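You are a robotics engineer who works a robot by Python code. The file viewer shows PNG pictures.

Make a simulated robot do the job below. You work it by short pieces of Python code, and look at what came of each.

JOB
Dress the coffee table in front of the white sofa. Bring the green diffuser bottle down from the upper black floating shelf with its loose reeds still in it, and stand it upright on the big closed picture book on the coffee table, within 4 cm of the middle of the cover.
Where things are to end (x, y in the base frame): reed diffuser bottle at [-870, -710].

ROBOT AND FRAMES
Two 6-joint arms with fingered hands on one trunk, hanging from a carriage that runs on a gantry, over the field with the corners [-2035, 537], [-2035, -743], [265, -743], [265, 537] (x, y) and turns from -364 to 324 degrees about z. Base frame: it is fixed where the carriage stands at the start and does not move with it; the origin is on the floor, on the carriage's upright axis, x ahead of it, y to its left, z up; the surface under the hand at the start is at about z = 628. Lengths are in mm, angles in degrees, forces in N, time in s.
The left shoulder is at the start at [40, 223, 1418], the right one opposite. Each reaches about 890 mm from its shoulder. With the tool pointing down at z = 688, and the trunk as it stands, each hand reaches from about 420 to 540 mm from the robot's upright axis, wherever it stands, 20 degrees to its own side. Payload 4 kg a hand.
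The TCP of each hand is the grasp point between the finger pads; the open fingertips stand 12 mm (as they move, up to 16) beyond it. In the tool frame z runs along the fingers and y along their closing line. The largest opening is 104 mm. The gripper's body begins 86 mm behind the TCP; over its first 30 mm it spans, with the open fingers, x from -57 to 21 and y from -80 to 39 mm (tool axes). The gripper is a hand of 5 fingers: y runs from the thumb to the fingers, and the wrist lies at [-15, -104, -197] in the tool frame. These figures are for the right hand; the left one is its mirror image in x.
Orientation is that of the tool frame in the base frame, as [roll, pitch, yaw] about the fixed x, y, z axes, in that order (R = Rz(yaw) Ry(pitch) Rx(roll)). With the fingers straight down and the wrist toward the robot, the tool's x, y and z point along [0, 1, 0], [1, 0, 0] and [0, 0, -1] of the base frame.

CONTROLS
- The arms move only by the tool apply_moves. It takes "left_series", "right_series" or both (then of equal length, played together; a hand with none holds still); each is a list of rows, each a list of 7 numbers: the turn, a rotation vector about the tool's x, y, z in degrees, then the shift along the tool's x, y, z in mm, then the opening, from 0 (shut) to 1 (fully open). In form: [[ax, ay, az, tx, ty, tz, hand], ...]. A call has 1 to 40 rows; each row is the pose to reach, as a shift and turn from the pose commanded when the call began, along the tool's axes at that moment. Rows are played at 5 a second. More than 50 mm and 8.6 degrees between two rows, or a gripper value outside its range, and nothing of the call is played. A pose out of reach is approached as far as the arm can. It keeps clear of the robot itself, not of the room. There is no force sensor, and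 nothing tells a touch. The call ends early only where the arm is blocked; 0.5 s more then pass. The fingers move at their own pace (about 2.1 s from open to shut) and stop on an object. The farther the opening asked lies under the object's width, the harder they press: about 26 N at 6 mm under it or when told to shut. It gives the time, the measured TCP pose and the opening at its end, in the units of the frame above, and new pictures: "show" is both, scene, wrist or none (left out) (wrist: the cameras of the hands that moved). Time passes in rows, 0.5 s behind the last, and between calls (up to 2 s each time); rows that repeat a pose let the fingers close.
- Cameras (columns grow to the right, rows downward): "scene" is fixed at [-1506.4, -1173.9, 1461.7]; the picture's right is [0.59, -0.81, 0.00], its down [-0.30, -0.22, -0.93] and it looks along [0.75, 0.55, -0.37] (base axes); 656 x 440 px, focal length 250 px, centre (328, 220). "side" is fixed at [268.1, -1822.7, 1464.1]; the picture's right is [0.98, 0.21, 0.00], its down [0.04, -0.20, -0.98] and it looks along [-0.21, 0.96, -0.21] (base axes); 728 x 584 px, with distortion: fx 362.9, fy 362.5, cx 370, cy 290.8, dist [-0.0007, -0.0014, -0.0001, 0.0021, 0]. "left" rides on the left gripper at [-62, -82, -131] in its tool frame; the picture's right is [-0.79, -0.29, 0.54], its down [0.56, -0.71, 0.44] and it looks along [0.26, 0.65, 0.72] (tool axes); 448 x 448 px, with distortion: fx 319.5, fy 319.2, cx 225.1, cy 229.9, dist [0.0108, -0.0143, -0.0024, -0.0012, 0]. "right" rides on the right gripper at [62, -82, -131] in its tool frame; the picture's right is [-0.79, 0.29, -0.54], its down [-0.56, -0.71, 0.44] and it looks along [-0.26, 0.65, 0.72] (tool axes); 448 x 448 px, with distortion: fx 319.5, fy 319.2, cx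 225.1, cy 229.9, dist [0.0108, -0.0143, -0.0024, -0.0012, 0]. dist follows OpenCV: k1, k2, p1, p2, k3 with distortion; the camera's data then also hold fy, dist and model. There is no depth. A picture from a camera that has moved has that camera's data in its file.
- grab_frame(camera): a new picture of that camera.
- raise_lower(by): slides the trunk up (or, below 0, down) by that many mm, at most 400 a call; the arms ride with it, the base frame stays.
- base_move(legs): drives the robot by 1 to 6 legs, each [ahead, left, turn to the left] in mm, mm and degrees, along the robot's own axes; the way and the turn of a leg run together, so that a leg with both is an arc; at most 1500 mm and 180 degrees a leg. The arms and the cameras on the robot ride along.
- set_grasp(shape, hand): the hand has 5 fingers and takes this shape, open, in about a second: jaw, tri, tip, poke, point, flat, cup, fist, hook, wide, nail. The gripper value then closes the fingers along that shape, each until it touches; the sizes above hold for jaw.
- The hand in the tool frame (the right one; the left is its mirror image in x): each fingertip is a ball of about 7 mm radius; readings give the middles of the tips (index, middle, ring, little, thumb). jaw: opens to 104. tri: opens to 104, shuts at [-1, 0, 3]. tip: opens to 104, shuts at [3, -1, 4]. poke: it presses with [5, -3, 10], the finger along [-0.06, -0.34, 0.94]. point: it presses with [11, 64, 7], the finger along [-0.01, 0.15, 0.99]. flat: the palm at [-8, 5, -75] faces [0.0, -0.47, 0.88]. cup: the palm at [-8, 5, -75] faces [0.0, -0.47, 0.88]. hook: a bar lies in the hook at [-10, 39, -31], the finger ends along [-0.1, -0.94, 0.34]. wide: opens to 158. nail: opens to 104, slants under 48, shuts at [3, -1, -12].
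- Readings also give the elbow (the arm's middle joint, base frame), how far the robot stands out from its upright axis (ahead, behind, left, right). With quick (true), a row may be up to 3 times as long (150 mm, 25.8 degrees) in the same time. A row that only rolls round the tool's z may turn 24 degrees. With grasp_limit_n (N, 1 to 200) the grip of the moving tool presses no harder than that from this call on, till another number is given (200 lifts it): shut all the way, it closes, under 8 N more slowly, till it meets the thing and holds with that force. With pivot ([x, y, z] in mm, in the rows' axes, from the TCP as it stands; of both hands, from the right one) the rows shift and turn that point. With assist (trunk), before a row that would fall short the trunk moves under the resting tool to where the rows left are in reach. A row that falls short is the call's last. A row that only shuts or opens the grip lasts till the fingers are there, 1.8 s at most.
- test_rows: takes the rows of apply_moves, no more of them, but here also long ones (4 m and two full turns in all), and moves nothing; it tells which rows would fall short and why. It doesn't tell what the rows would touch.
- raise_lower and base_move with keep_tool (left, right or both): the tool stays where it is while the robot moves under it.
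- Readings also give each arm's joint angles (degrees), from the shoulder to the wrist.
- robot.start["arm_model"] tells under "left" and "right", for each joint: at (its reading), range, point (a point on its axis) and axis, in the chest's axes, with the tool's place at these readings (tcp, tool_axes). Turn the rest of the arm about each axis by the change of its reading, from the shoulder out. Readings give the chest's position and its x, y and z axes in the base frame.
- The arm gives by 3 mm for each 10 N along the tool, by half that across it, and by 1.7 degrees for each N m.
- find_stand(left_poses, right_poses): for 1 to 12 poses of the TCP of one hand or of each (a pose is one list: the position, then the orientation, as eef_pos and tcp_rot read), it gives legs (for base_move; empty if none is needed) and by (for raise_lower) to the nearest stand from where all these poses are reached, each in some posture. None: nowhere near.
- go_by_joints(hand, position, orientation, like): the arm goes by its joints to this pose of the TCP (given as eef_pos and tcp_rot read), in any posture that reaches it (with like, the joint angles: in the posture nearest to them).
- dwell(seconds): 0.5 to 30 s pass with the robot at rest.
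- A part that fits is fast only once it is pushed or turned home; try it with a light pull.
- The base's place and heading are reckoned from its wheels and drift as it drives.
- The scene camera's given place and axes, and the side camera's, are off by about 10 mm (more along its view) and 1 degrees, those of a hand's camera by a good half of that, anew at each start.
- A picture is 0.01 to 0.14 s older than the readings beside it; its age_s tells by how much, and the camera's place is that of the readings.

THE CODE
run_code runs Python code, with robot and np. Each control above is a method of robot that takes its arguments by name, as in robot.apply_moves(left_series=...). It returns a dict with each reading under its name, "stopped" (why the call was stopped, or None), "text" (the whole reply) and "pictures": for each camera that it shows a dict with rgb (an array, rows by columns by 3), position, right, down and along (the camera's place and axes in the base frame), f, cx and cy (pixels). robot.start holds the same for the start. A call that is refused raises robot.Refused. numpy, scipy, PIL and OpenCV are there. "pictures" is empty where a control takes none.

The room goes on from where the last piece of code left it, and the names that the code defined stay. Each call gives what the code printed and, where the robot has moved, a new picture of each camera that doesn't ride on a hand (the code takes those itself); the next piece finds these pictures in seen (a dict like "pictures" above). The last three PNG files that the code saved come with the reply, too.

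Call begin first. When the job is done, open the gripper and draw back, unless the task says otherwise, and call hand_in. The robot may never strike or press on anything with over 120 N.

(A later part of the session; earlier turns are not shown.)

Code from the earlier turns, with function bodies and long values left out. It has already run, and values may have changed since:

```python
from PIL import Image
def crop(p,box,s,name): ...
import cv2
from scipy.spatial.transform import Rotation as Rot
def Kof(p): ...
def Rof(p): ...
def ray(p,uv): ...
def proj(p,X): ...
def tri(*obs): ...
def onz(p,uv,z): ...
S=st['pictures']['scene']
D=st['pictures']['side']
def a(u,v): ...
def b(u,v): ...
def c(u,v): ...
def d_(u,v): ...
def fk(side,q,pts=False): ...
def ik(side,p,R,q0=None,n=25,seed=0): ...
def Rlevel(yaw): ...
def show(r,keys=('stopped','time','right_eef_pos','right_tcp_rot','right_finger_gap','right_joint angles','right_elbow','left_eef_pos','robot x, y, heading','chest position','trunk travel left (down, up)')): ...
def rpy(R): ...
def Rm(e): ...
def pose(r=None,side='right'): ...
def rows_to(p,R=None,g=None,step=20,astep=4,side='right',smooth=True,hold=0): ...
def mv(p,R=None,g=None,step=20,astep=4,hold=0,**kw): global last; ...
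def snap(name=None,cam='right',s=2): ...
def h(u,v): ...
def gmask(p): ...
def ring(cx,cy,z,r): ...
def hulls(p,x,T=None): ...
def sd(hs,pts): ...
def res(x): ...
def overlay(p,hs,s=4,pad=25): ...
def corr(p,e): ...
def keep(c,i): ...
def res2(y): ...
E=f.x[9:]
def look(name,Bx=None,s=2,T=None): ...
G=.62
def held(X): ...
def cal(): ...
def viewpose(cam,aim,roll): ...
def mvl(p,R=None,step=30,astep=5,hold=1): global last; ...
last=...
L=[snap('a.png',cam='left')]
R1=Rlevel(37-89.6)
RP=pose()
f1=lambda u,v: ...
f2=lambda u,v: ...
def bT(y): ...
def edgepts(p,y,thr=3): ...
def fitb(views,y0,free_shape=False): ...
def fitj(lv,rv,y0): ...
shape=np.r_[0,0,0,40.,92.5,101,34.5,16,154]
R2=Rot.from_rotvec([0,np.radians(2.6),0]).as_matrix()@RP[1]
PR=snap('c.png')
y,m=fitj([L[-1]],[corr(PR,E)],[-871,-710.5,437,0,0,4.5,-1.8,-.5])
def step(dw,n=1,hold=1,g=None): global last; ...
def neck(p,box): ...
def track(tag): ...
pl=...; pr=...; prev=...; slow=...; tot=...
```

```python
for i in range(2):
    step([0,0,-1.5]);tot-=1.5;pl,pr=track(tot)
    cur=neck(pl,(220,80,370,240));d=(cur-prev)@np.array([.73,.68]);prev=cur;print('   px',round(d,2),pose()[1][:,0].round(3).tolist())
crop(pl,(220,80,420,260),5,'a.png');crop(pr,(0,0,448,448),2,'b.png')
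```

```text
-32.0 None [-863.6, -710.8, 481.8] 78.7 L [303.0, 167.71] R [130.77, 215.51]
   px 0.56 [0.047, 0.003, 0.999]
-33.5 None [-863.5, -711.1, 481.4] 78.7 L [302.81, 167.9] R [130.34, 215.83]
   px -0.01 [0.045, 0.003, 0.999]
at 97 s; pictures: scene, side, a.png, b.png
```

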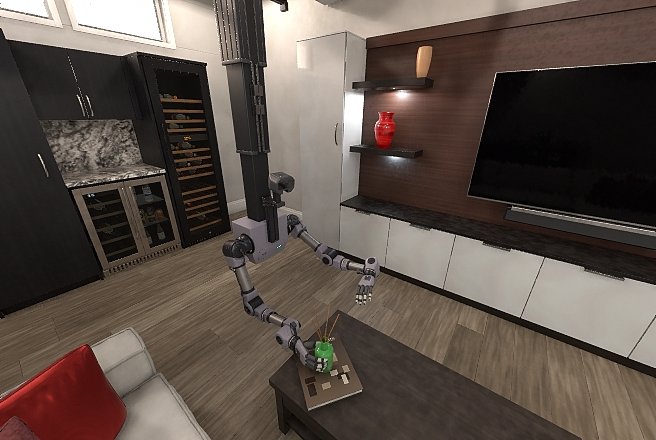

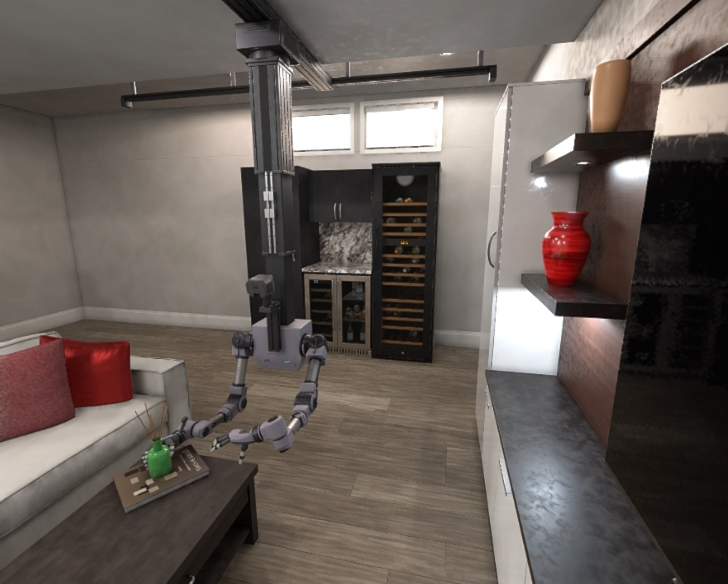

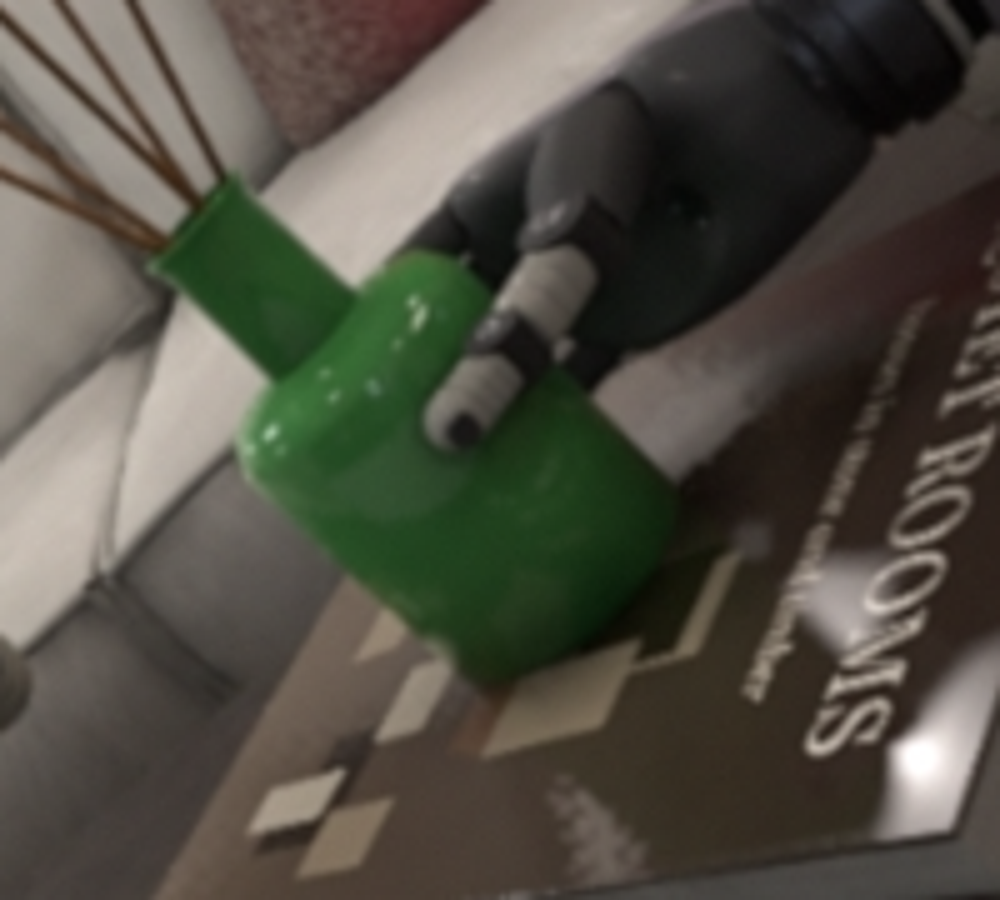

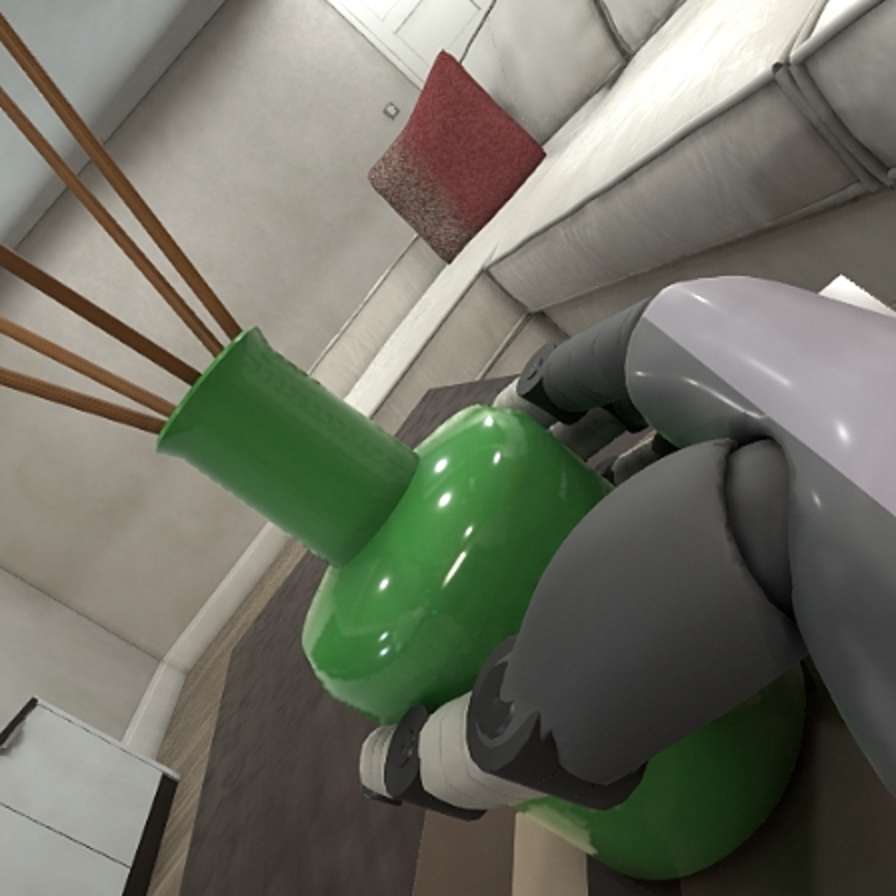

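```python
d=(R2.T@np.array([0,0,1.5])).tolist()
rows=[[0,0,0]+d+[g] for g in (.66,.70,.73,.76,.79,.82,.86,.90,.95,1,1,1)]
last=robot.apply_moves(right_series=rows);G=1.0
pl,pr=track('open');print(last['right_fingertips'])
crop(pl,(220,80,420,260),5,'a.png');crop(pr,(0,0,448,448),2,'b.png')
y,m=fitj([pl],[corr(pr,E)],[-869,-709,408,0,0,0,-5,0]);print(y,m)
T_,R_=pose();print('axis in tool',R_.T@(y[:3]+[0,0,74]-T_))
```

```text
open None [-864.9, -710.3, 479.6] 99.1 L [303.37, 167.75] R [123.72, 221.32]
[[10.6, 59.6, 3.0], [-9.8, 58.7, 3.3], [-30.8, 58.3, -0.5], [-55.3, 54.1, -17.7], [-0.2, -60.5, 1.8]]
[-863.4 -705.9  406.8   -0.1   -1.4  -37.4  -16.1   -4.5] 0.5488800638928836
axis in tool [ 1.3 -3.8 -2.7]
at 105 s; pictures: scene, side, b.png, a.png
```

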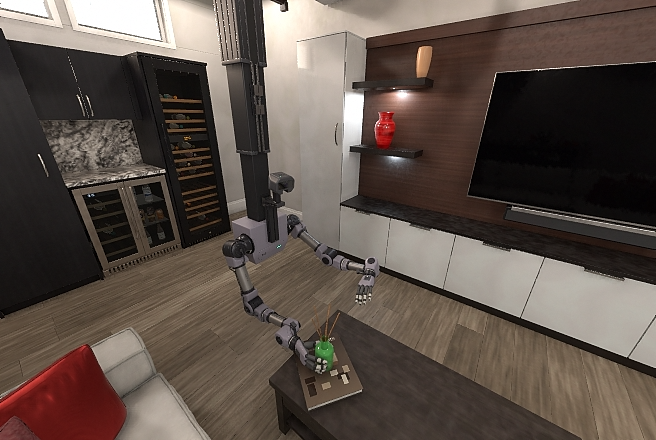

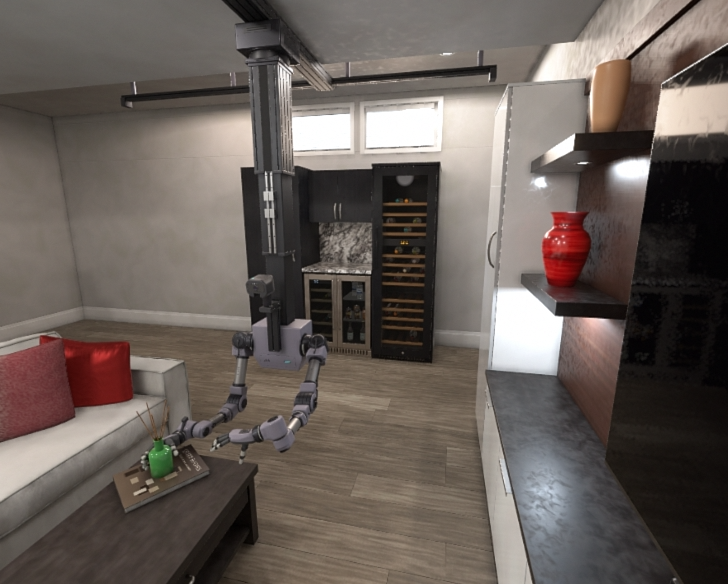

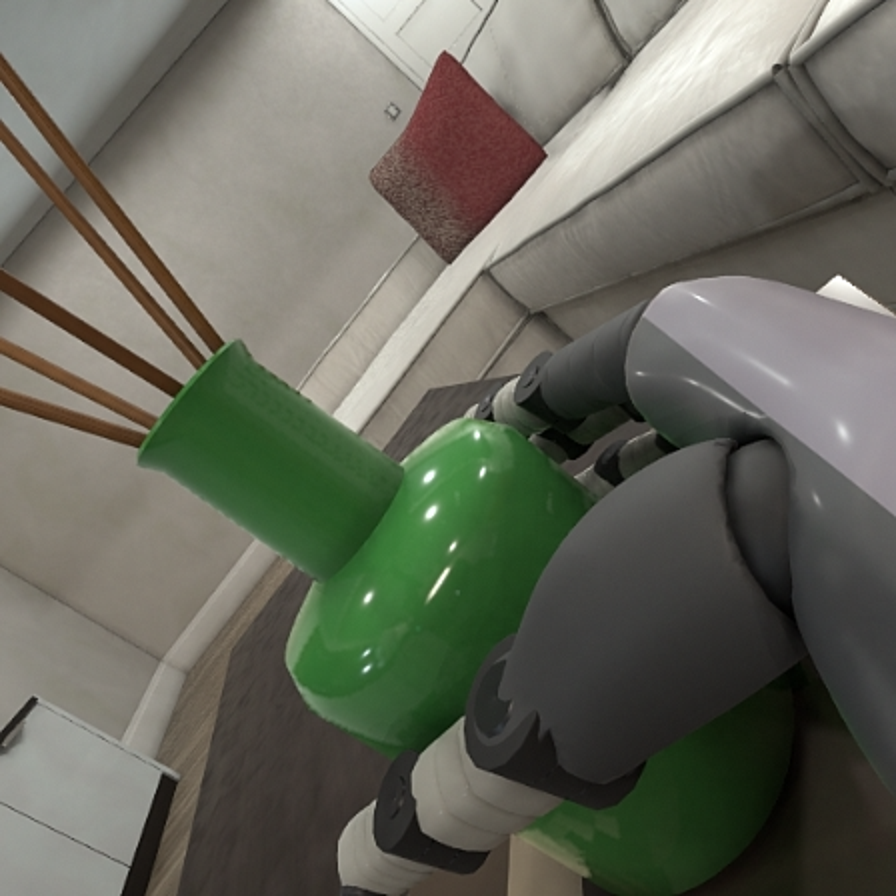

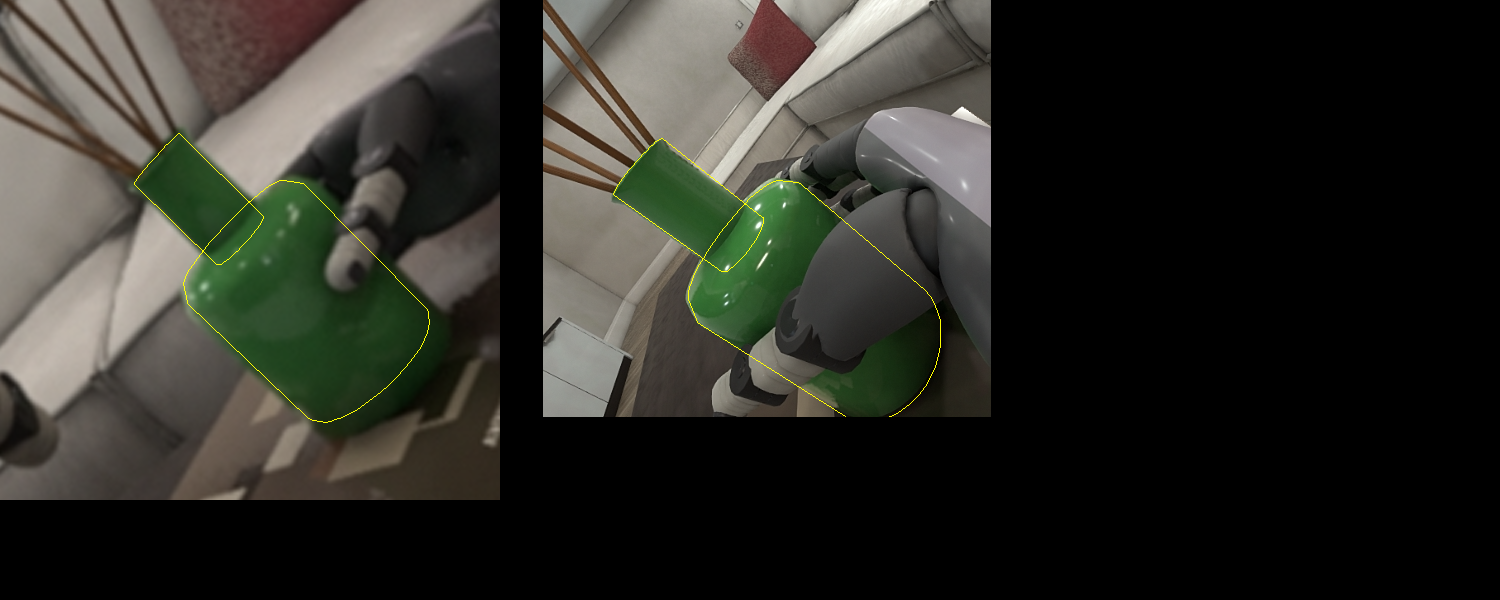

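```python
T_,R_=pose()
mv(T_-R1[:,2]*30-R1[:,1]*2+[0,0,8],R2,step=7,hold=0)
pl,pr=track('back1')
T_,R_=pose()
mv(T_-R1[:,2]*90+[0,0,30],R2,step=12,hold=1)
pl,pr=track('back2');L.append(pl);PRs=[pr]
crop(pl,(0,0,448,448),2,'a.png');crop(pr,(0,0,448,448),2,'b.png')
```

```text
-> None [-880.0, -685.0, 486.6] gap 99.1 up [0.044, 0.003, 0.999] [10.0, 3.1, 0.0, 92.3, 1.5, -12.1, 88.9]
back1 None [-880.0, -685.0, 486.6] 99.1 L [304.7, 167.24] R [119.76, 242.69]
-> None [-934.7, -613.2, 518.6] gap 99.1 up [0.058, 0.002, 0.998] [-1.9, 15.5, 0.0, 107.0, -2.8, -15.2, 104.9]
back2 None [-934.7, -613.2, 518.6] 99.1 L [304.73, 167.1] R [nan, nan]
at 110 s; pictures: scene, side, a.png, b.png
```

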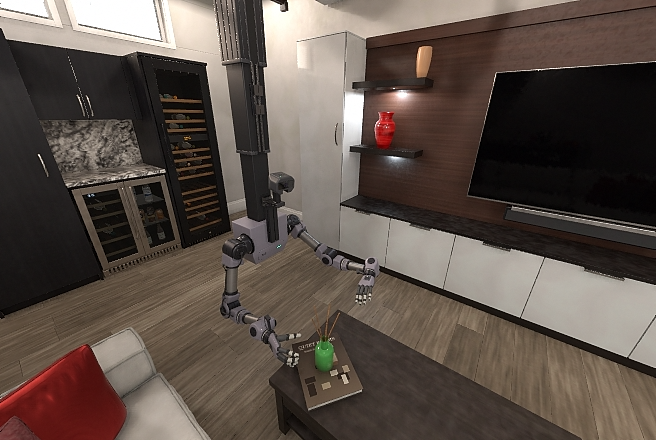

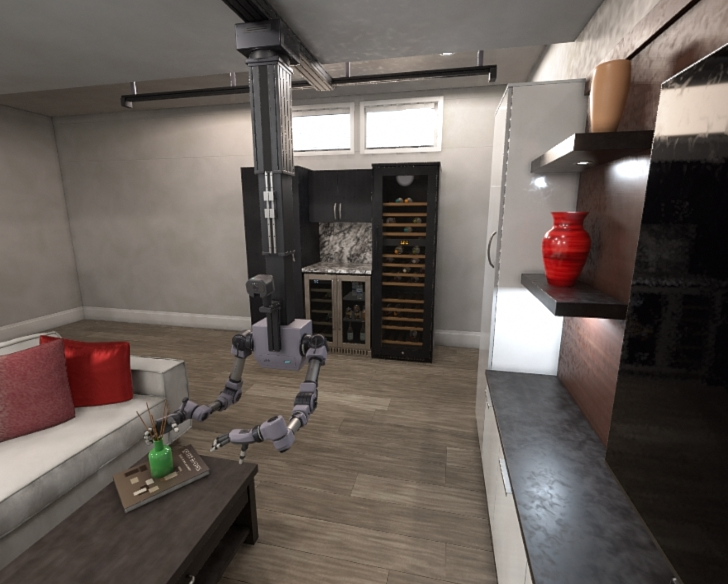

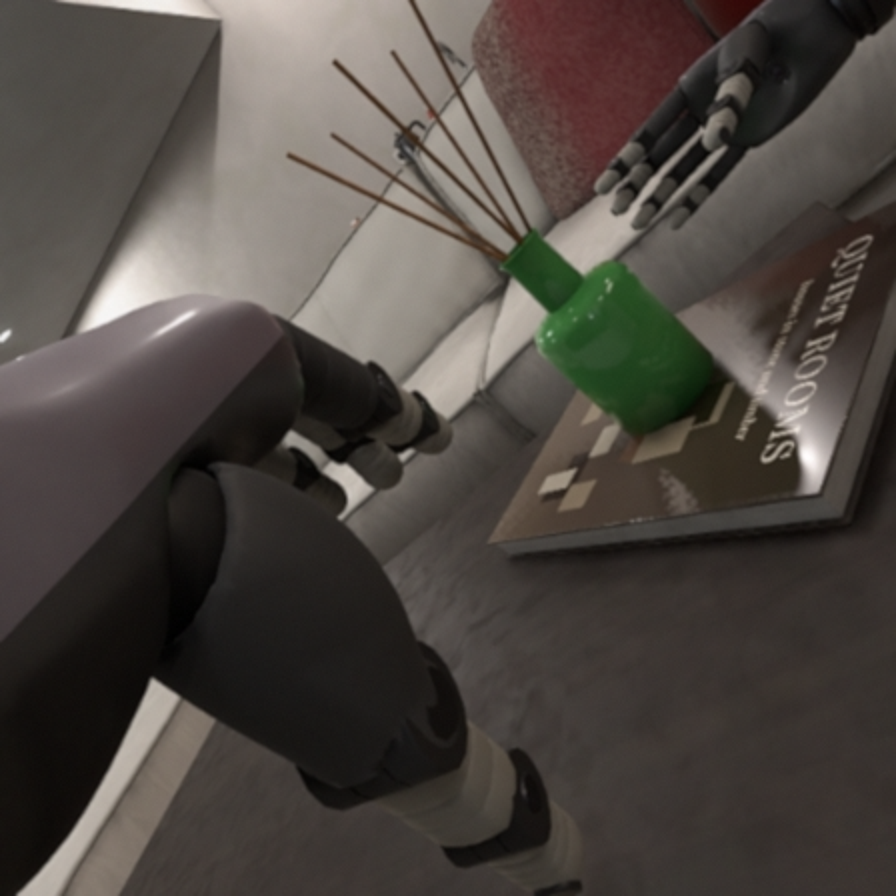

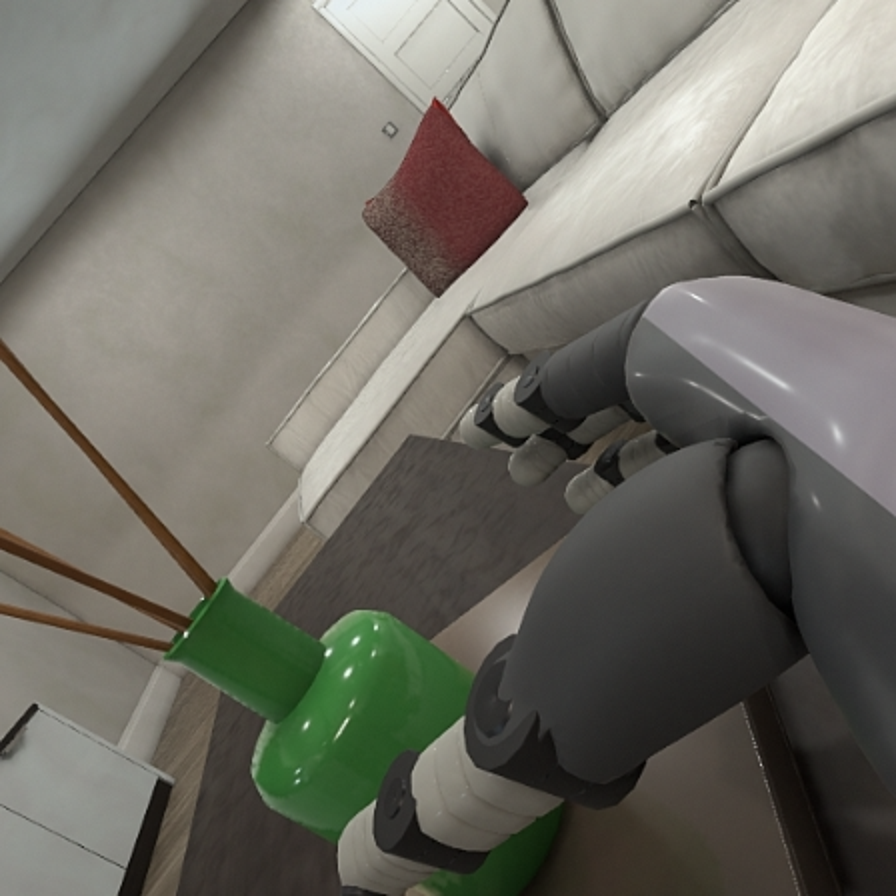

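```python
mv(pose()[0]+[0,30,60],R1,step=15)
T_,R_=viewpose(np.array([-440,-580,720.]),[-870,-700,470],95);mvl(T_,R_);pl2=snap(cam='left')
last=robot.base_move(legs=[[-200,0,0]]);last=robot.raise_lower(by=250);last=robot.dwell(seconds=3);show(last)
s1=snap(cam='scene');s2=snap(cam='side')
crop(s1,(260,300,400,430),7,'a.png');crop(s2,(100,390,280,540),6,'b.png');crop(pl2,(0,0,448,448),2,'c.png')
yb,m=fitb([pl,pl2],[-864,-712,408,0,0]);print('bottle (left cam)',yb,m)
# shelf and vases against the start
for nm,p0,p1,box in (('side',D,s2,(520,50,660,320)),('scene',S,s1,(345,30,445,165))):
    dd=np.abs(cv2.GaussianBlur(p0['rgb'],(3,3),0).astype(int)-cv2.GaussianBlur(p1['rgb'],(3,3),0)).max(2)[box[1]:box[3],box[0]:box[2]]>45
    ys,xs=np.nonzero(dd);print(nm,dd.sum(),(xs.min()+box[0],ys.min()+box[1],xs.max()+box[0],ys.max()+box[1]))
```

```text
-> None [-934.6, -582.2, 578.8] gap 99.1 up [-0.002, -0.003, 1.0] [-5.1, 20.7, 0.0, 119.3, -5.2, -24.9, 115.4]
L-> None [-534.9, -680.7, 627.1] [59.6, 5.0, 0.0, 58.8, -125.2, 94.3, 114.9] rgap 99.1
stopped None
time 121.9
right_eef_pos [-935.2, -385.0, 827.1]
right_tcp_rot [-114.5, -89.8, -118.3]
right_finger_gap 99.1
right_joint angles [-5.0, 20.6, 0.0, 119.3, -5.1, -24.9, 115.2]
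right_elbow [-958.7, 130.9, 695.4]
left_eef_pos [-536.0, -482.1, 877.0]
robot x, y, heading [-618.4, 181.5, -89.6]
chest position [-619.3, 176.1, 1018.6]
trunk travel left (down, up) [-272.0, 528.0]
bottle (left cam) [-853.7 -711.7  408.9    4.2  -21.7] 0.6467132306287093
side 852 (np.int64(520), np.int64(67), np.int64(659), np.int64(319))
scene 873 (np.int64(345), np.int64(46), np.int64(391), np.int64(164))
at 122 s; pictures: scene, side, a.png, b.png, c.png
```

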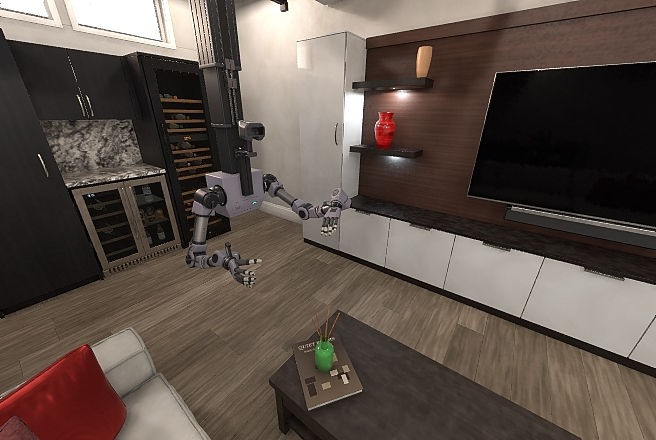

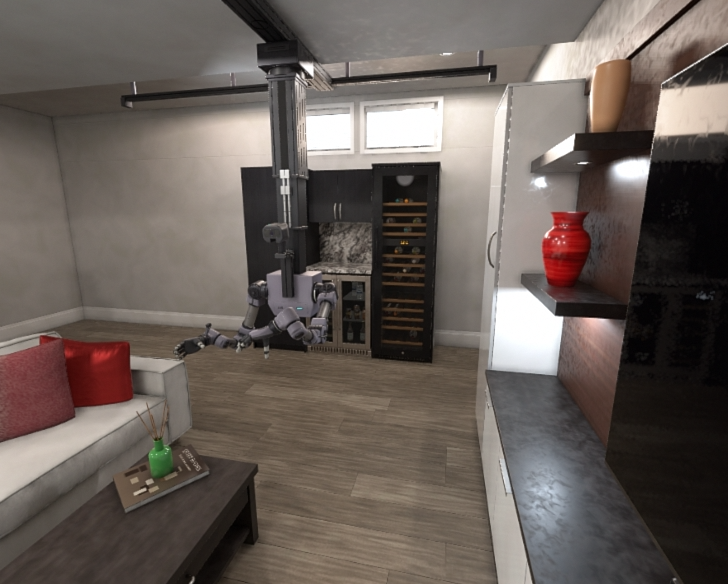

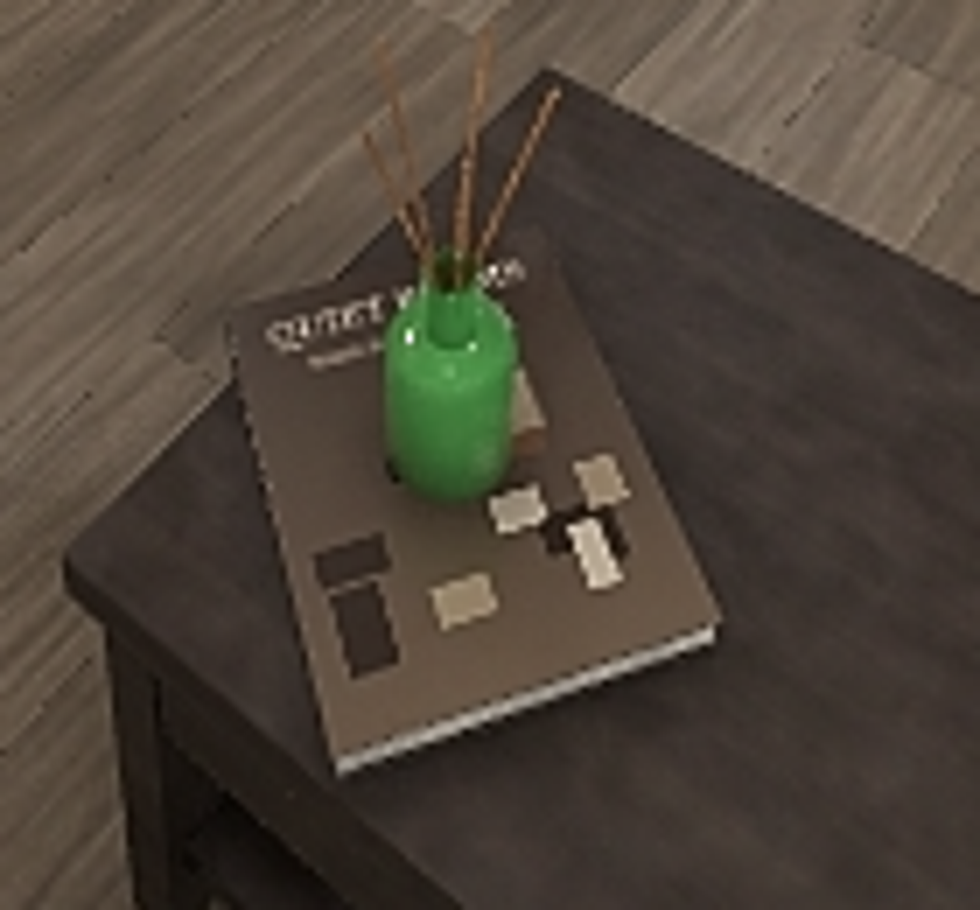

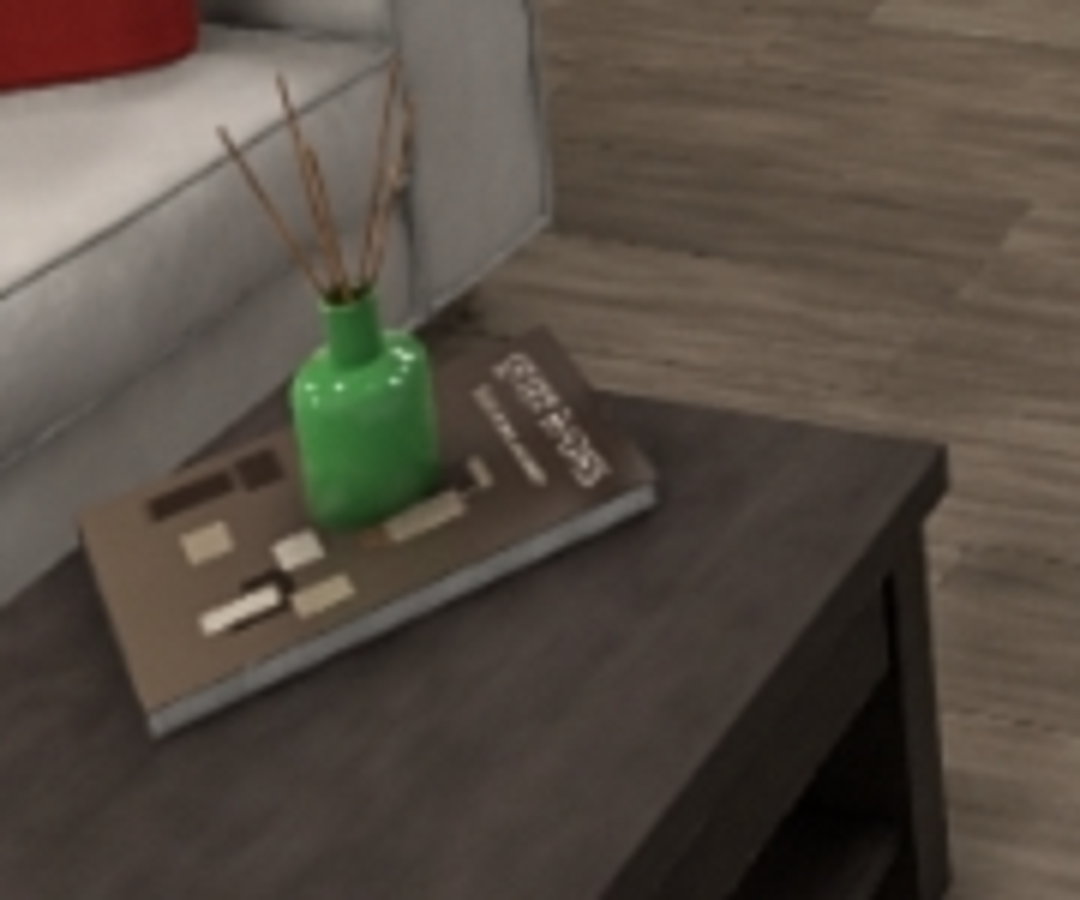

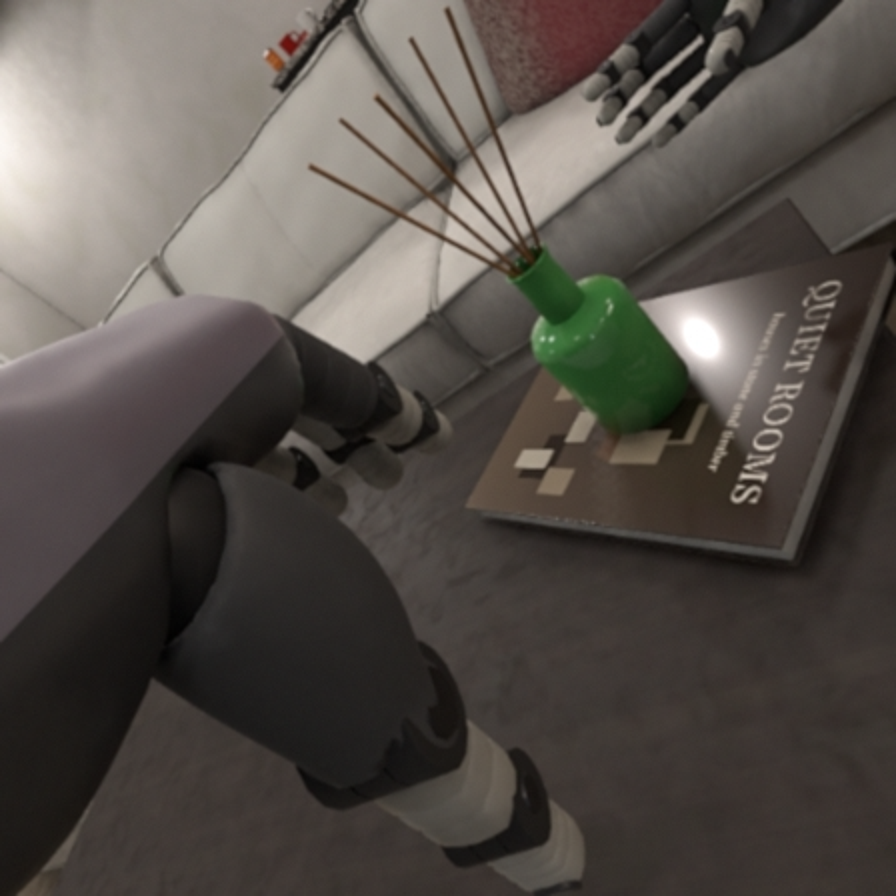

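```python
top=tri((pl,h(521,251)),(pl2,h(529,265)));print('neck top, left cam',top)
zc=408
o=Image.new('RGB',(1500,500))
cS=np.array([onz(S,c(*p),zc) for p in [(225,320),(543,236),(722,620),(336,760)]]).mean(0)
cD=np.array([onz(D,d_(*p),zc) for p in [(542,86),(655,237),(150,470),(78,275)]]).mean(0)
cL=np.array([-864,-714,zc])
for i,(p,cc,s) in enumerate(((s1,cS,9),(s2,cD,9),(pl2,cL,3))):
    o.paste(overlay(p,hulls(p,shape,bT(np.r_[cc,0,0])),s=s).crop((50,0,550,500)),(500*i,0))
o.save('a.png')
print('base offset in scene cam',onz(s1,c(449,453),zc)-cS)
o=Image.new('RGB',(1120,1080))
for i,p in enumerate((D,s2)): o.paste(Image.fromarray(p['rgb']).crop((520,50,660,320)).resize((560,1080),Image.BICUBIC),(560*i,0))
o.save('b.png')
```

```text
neck top, left cam (array([-858. , -710.6,  557.4]), [0.3, 0.3])
base offset in scene cam [1.1 4.5 0. ]
at 122 s; pictures: a.png, b.png
```

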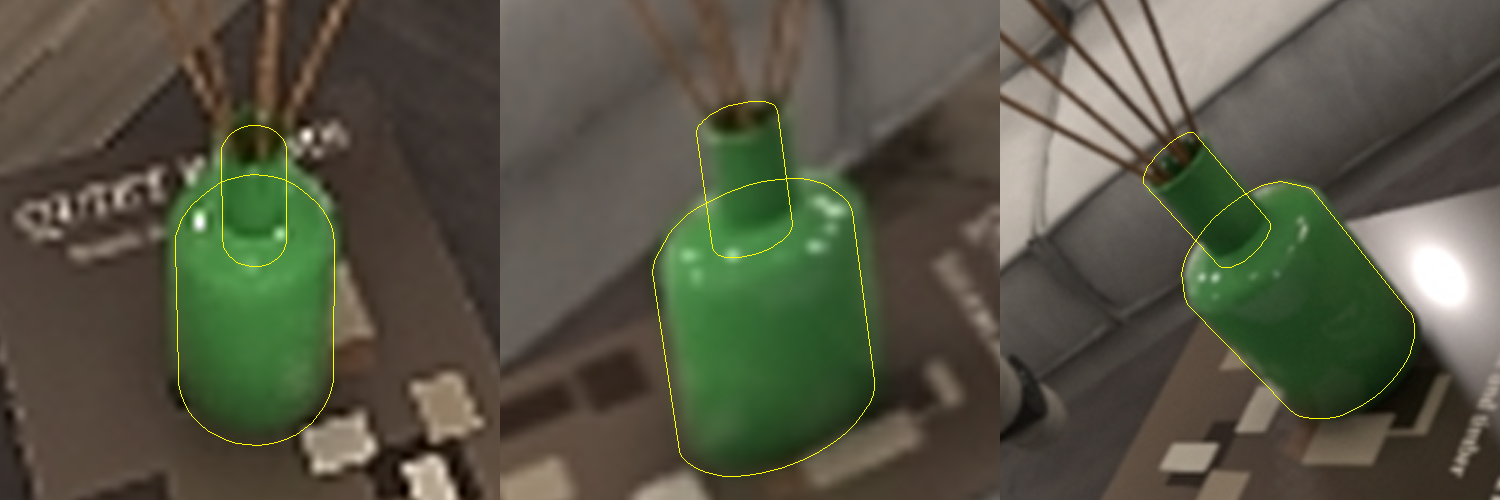

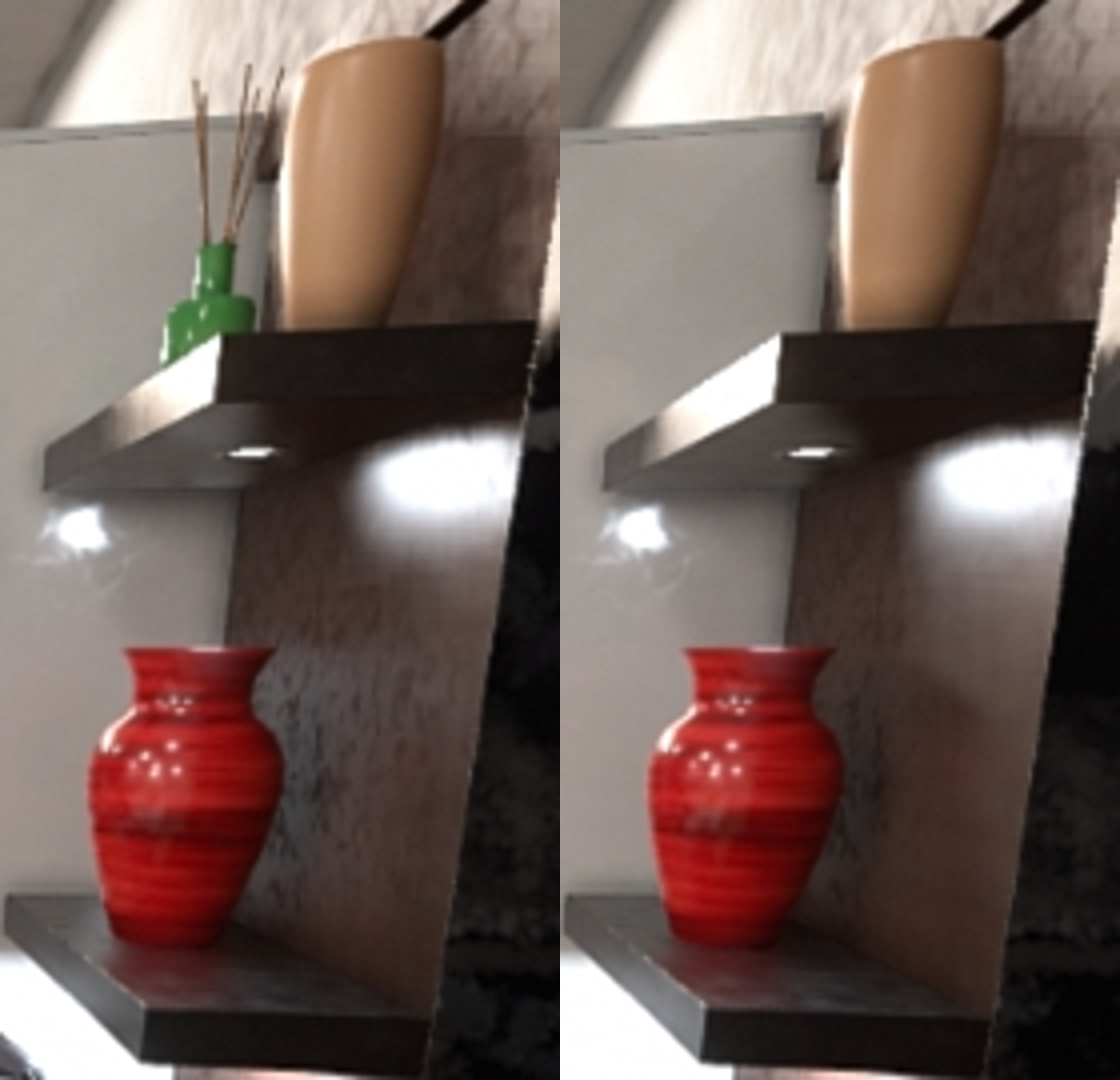

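Request:
hand_in()

```text
Handed in.
```

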